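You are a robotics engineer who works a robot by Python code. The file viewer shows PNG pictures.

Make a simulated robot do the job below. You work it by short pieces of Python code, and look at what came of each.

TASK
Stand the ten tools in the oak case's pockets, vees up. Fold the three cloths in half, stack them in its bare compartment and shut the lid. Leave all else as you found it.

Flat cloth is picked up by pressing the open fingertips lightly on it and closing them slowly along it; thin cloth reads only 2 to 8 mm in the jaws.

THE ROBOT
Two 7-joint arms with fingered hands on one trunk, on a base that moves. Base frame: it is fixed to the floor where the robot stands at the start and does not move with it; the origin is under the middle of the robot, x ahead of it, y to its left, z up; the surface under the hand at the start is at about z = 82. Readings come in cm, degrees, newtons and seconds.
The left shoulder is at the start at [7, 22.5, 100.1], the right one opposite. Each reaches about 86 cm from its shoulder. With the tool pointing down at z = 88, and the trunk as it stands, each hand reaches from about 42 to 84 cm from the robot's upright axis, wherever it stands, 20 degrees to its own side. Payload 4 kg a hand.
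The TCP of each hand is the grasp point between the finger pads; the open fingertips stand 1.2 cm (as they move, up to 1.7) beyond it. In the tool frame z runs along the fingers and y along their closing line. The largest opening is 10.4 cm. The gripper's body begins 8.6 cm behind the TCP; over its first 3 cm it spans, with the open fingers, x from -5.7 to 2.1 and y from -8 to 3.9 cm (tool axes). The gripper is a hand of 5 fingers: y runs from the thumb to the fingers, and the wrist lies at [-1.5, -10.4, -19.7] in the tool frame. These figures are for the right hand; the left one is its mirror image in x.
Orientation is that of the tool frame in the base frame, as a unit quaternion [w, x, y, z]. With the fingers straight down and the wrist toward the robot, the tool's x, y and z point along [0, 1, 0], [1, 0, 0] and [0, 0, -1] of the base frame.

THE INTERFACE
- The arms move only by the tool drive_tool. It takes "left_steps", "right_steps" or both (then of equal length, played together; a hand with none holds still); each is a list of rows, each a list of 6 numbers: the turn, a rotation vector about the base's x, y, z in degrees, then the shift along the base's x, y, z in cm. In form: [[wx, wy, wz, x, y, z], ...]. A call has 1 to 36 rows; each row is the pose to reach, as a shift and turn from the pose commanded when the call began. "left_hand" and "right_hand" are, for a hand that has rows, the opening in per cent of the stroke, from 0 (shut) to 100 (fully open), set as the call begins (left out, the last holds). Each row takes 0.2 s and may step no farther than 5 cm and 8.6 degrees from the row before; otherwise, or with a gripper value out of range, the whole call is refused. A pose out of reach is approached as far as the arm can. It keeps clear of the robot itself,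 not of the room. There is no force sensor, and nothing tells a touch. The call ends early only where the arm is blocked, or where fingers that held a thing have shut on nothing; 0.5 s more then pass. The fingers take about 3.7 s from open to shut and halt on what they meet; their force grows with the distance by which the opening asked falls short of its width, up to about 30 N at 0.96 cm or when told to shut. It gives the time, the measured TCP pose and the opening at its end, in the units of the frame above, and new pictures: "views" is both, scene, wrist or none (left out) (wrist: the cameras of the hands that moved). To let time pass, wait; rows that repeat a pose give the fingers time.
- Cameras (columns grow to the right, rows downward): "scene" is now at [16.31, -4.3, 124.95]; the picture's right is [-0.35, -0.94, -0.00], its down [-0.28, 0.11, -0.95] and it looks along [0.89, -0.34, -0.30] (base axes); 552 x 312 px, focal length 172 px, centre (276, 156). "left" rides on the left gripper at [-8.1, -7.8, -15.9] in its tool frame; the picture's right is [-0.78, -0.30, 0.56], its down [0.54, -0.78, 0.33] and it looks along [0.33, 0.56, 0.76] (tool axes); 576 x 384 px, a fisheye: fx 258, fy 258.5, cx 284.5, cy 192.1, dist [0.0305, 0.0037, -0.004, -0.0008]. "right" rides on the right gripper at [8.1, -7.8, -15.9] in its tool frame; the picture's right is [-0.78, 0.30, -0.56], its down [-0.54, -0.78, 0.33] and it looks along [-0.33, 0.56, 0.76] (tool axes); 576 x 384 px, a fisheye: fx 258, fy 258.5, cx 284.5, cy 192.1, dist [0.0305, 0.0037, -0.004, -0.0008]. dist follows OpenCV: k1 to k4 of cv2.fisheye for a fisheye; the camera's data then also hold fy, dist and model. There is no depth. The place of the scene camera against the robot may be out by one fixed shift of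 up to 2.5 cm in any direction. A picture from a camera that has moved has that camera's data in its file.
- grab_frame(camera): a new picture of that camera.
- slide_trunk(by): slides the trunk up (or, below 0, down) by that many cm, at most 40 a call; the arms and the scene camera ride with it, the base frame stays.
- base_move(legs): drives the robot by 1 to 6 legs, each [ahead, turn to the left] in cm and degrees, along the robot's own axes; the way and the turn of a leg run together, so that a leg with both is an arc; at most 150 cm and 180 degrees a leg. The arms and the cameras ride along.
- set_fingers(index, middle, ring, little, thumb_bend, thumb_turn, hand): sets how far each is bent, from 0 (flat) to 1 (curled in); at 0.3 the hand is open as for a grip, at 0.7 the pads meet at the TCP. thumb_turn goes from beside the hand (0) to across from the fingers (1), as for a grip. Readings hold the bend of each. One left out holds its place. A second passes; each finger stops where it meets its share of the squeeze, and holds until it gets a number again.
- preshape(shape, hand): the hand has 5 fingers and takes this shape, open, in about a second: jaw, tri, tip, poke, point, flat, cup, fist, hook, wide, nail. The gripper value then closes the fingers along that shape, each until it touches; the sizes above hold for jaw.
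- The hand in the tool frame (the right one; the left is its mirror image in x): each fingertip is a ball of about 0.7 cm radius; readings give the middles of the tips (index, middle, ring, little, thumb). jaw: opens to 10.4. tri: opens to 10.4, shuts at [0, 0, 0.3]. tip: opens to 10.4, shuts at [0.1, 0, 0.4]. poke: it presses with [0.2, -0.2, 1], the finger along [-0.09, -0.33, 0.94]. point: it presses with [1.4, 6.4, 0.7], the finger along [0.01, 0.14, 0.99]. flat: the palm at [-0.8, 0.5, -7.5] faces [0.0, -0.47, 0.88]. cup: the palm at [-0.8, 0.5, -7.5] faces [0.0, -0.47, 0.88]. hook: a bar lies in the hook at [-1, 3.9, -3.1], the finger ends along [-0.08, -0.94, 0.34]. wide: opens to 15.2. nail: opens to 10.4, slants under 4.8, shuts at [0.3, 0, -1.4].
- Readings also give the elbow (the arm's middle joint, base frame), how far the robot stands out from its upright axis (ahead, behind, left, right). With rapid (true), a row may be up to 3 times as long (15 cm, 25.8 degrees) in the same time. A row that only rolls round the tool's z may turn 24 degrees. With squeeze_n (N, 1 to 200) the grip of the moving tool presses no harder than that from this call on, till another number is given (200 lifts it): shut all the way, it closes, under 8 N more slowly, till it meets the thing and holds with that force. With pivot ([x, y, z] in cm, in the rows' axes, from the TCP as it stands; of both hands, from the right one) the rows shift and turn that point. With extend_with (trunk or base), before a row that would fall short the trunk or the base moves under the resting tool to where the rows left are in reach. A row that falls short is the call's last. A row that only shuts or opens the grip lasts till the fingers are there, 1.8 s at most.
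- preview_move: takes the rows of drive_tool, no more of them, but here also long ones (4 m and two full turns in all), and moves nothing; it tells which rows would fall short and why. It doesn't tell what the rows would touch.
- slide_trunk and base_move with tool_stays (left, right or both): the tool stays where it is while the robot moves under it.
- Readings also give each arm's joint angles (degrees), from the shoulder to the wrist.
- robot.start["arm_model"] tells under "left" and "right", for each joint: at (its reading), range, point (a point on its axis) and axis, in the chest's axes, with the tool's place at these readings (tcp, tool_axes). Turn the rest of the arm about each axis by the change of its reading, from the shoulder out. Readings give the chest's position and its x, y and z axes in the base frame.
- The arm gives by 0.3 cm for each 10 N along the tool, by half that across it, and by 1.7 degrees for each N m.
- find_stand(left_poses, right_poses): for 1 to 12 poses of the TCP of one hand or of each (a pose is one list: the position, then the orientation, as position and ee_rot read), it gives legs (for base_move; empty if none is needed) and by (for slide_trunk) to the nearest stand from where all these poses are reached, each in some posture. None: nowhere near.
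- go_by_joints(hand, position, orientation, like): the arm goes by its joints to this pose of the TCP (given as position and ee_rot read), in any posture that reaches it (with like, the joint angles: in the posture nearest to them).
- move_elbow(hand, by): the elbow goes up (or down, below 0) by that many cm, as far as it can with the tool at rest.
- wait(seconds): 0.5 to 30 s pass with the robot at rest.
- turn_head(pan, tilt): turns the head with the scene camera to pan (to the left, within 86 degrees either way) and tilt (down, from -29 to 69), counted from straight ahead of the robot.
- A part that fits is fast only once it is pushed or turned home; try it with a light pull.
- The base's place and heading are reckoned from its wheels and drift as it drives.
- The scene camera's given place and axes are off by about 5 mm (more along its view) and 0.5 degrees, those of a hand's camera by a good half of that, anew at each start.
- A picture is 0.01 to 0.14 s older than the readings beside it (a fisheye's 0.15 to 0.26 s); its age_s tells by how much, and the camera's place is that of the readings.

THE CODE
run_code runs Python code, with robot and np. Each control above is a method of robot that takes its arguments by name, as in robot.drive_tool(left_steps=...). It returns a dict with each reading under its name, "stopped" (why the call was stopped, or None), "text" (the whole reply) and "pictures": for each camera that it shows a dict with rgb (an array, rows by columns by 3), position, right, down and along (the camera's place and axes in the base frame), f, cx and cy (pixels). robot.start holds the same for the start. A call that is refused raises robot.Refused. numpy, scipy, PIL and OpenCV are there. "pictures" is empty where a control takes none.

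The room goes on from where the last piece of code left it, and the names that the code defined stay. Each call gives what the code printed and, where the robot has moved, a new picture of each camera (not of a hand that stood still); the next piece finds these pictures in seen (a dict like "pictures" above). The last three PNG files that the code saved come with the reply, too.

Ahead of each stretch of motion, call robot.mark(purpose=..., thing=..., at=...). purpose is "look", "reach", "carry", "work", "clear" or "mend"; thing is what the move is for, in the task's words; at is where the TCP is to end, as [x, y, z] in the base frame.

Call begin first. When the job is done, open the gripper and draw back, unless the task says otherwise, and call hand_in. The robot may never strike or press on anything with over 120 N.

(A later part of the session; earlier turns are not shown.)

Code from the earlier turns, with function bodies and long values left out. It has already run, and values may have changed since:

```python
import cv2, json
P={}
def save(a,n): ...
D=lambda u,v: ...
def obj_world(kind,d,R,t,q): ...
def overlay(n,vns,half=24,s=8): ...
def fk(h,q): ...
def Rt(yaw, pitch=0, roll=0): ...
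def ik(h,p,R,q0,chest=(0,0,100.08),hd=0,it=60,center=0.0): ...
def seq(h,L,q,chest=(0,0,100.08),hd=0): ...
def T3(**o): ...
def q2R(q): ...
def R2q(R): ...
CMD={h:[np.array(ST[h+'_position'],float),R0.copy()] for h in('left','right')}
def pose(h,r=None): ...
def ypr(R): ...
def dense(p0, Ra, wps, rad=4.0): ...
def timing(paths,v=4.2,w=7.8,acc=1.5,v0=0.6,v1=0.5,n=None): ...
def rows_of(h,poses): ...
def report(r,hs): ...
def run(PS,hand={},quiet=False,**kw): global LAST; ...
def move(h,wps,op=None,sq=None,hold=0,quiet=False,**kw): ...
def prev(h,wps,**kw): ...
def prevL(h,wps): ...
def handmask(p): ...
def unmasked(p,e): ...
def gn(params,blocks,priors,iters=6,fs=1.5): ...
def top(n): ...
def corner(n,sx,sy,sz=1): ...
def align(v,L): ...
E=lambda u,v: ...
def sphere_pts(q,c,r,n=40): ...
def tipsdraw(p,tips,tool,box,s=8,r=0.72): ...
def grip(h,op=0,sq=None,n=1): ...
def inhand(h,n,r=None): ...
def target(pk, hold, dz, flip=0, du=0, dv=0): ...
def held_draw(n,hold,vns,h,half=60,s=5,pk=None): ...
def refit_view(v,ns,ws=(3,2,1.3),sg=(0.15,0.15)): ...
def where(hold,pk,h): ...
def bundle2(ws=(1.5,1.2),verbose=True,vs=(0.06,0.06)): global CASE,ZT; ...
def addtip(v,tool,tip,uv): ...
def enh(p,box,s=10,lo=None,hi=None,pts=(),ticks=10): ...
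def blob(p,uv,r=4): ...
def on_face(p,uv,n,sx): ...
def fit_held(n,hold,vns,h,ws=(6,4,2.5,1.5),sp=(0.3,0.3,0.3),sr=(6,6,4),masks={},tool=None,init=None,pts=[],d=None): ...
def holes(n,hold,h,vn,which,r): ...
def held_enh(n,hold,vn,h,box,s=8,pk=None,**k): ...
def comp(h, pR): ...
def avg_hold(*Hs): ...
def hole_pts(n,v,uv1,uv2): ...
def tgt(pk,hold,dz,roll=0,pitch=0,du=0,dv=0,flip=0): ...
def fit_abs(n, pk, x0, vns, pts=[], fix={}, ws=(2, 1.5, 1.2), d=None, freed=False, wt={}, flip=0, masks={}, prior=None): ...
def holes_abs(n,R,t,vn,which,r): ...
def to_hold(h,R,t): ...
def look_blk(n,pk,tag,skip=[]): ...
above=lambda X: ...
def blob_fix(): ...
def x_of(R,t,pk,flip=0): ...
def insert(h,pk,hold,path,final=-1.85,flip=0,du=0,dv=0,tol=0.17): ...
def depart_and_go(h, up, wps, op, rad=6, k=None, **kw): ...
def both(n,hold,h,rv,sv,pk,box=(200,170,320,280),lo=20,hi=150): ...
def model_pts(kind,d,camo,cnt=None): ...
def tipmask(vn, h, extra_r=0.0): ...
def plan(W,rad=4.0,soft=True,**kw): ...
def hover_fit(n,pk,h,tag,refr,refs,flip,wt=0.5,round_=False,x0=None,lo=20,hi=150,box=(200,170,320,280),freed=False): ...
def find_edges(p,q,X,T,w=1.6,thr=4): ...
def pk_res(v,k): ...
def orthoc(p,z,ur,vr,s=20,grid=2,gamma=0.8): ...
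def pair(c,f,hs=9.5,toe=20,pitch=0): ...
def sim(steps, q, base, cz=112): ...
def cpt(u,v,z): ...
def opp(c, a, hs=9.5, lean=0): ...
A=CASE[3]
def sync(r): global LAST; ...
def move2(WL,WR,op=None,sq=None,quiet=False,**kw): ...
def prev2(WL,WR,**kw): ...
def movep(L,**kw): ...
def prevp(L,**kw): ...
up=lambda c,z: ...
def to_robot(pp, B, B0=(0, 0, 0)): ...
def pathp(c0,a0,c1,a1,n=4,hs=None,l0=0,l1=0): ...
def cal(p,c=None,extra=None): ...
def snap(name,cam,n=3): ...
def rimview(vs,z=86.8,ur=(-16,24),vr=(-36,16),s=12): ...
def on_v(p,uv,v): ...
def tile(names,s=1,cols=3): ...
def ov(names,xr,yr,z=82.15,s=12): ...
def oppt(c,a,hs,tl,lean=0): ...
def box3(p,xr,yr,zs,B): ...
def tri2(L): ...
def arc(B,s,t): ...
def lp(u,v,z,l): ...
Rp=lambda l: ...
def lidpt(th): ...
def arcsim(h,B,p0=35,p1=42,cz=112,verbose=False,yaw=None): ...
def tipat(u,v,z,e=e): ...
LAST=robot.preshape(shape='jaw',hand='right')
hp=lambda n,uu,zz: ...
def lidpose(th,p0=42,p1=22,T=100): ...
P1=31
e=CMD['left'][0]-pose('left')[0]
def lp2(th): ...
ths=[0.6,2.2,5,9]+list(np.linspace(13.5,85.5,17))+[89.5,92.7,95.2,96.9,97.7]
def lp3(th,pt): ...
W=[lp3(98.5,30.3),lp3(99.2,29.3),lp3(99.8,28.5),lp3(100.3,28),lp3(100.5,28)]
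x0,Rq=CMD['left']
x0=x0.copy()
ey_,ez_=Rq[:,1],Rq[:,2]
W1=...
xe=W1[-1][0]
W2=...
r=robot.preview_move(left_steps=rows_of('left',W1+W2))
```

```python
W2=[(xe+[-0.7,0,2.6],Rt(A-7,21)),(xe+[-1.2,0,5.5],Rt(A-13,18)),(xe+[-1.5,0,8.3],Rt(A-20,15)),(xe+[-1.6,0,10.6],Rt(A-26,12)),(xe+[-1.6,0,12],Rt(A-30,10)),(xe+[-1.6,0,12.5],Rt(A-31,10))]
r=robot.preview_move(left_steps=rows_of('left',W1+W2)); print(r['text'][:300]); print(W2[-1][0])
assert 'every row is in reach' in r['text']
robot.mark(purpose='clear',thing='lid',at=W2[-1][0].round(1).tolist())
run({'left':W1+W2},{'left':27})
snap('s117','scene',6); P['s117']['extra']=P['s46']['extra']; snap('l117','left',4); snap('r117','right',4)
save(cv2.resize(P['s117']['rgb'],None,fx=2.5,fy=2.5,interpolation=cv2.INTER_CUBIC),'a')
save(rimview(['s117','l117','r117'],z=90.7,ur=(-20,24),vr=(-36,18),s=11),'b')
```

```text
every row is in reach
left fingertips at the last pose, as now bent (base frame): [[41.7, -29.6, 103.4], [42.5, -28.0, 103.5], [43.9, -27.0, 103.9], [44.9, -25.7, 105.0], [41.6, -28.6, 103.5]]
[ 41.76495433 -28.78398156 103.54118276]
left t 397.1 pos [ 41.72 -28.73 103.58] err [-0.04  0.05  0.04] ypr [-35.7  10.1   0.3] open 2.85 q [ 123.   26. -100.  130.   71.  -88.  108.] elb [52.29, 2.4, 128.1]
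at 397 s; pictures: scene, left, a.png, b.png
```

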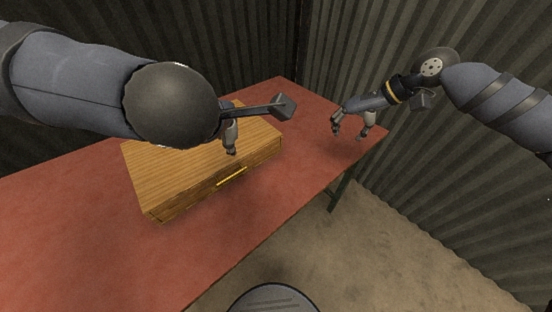

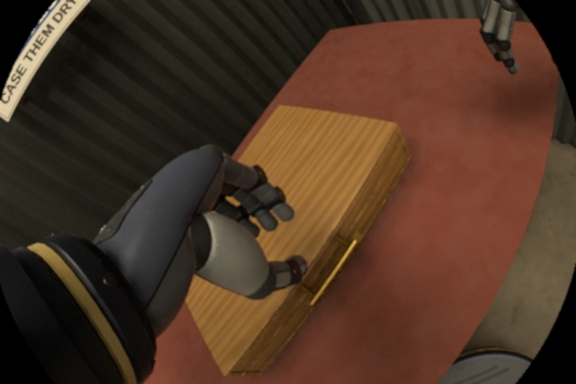

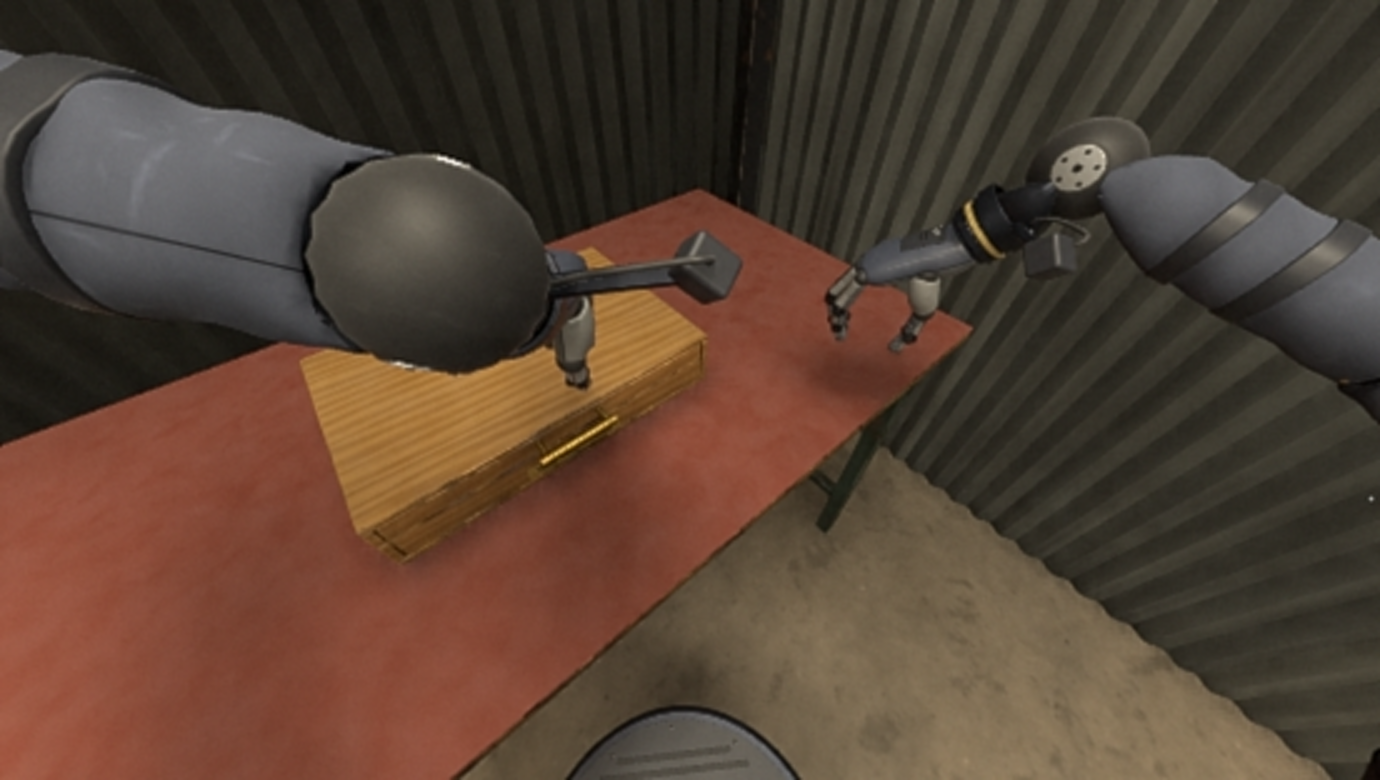

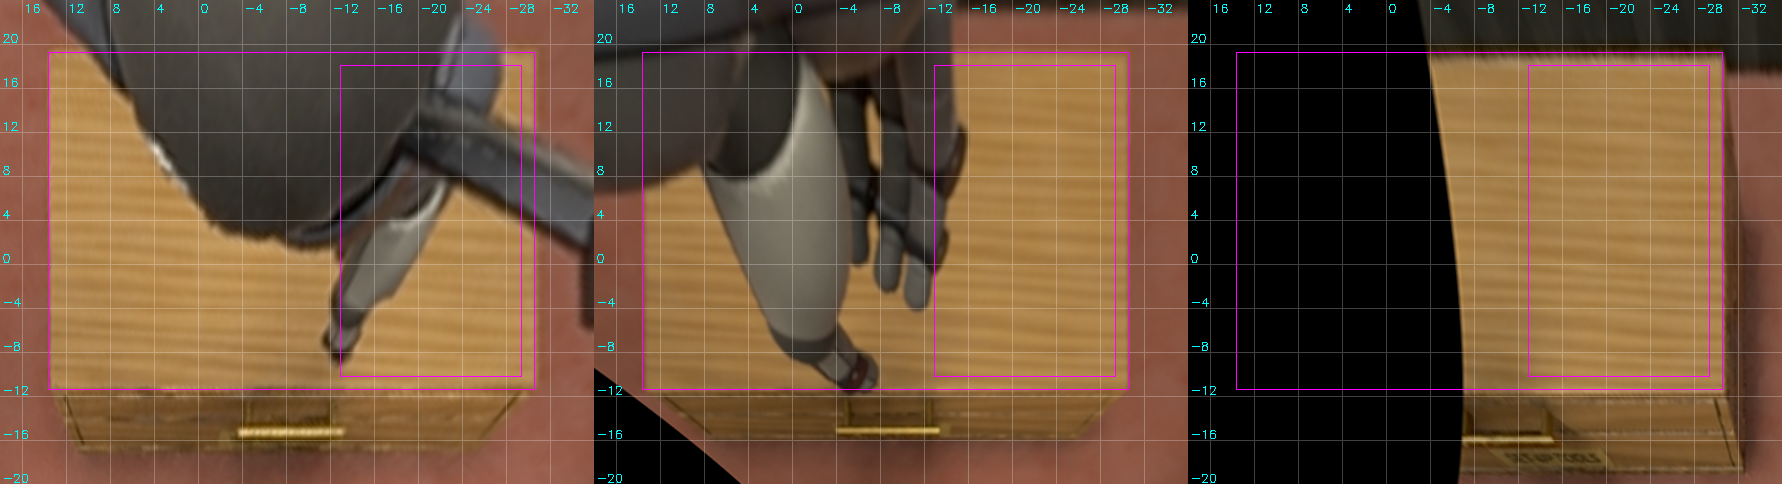

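```python
snap('r118','right',8)
save(np.hstack([enh(P['r116'],(170,0,370,160),4),enh(P['r118'],(170,0,370,160),4)]),'a')
print(LAST['left_opening'],LAST['right_opening'])
```

```text
2.85 4.7
at 397 s; pictures: a.png
```

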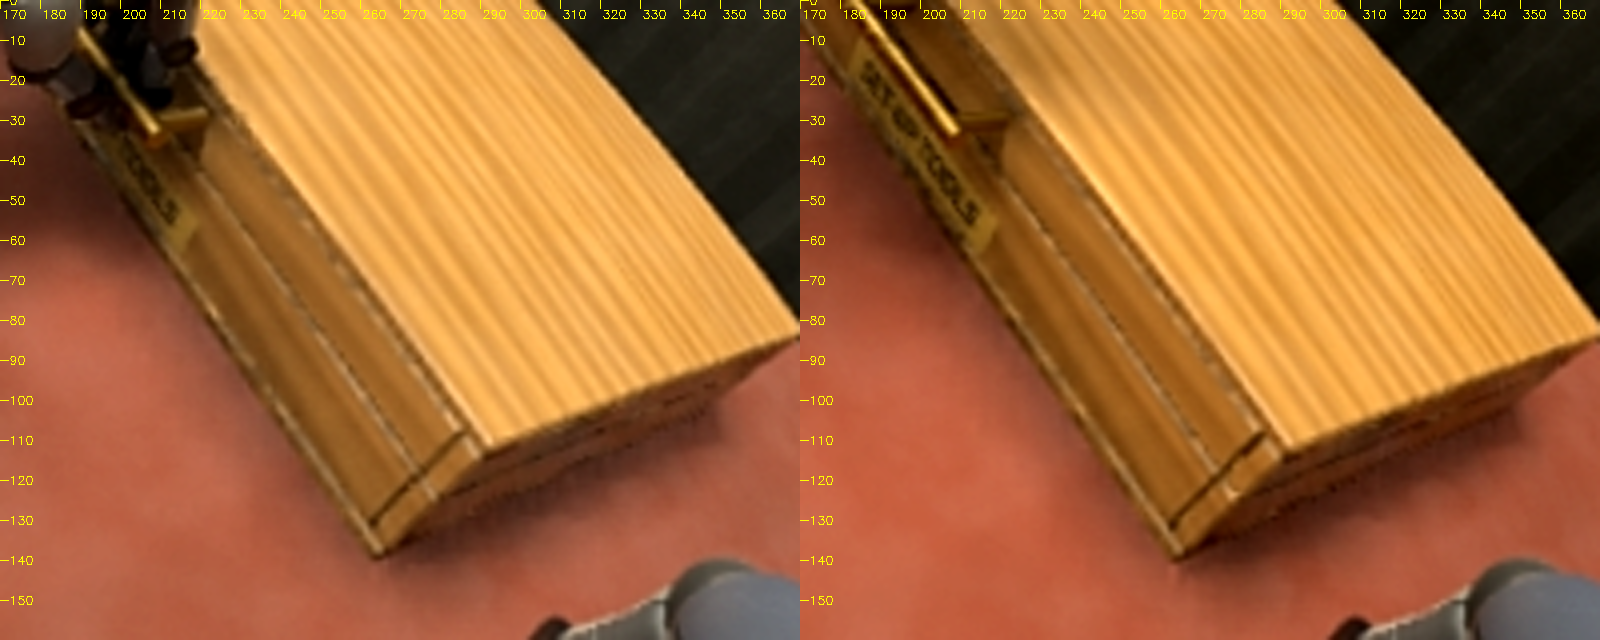

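Request:
hand_in()

```text
Handed in.
```

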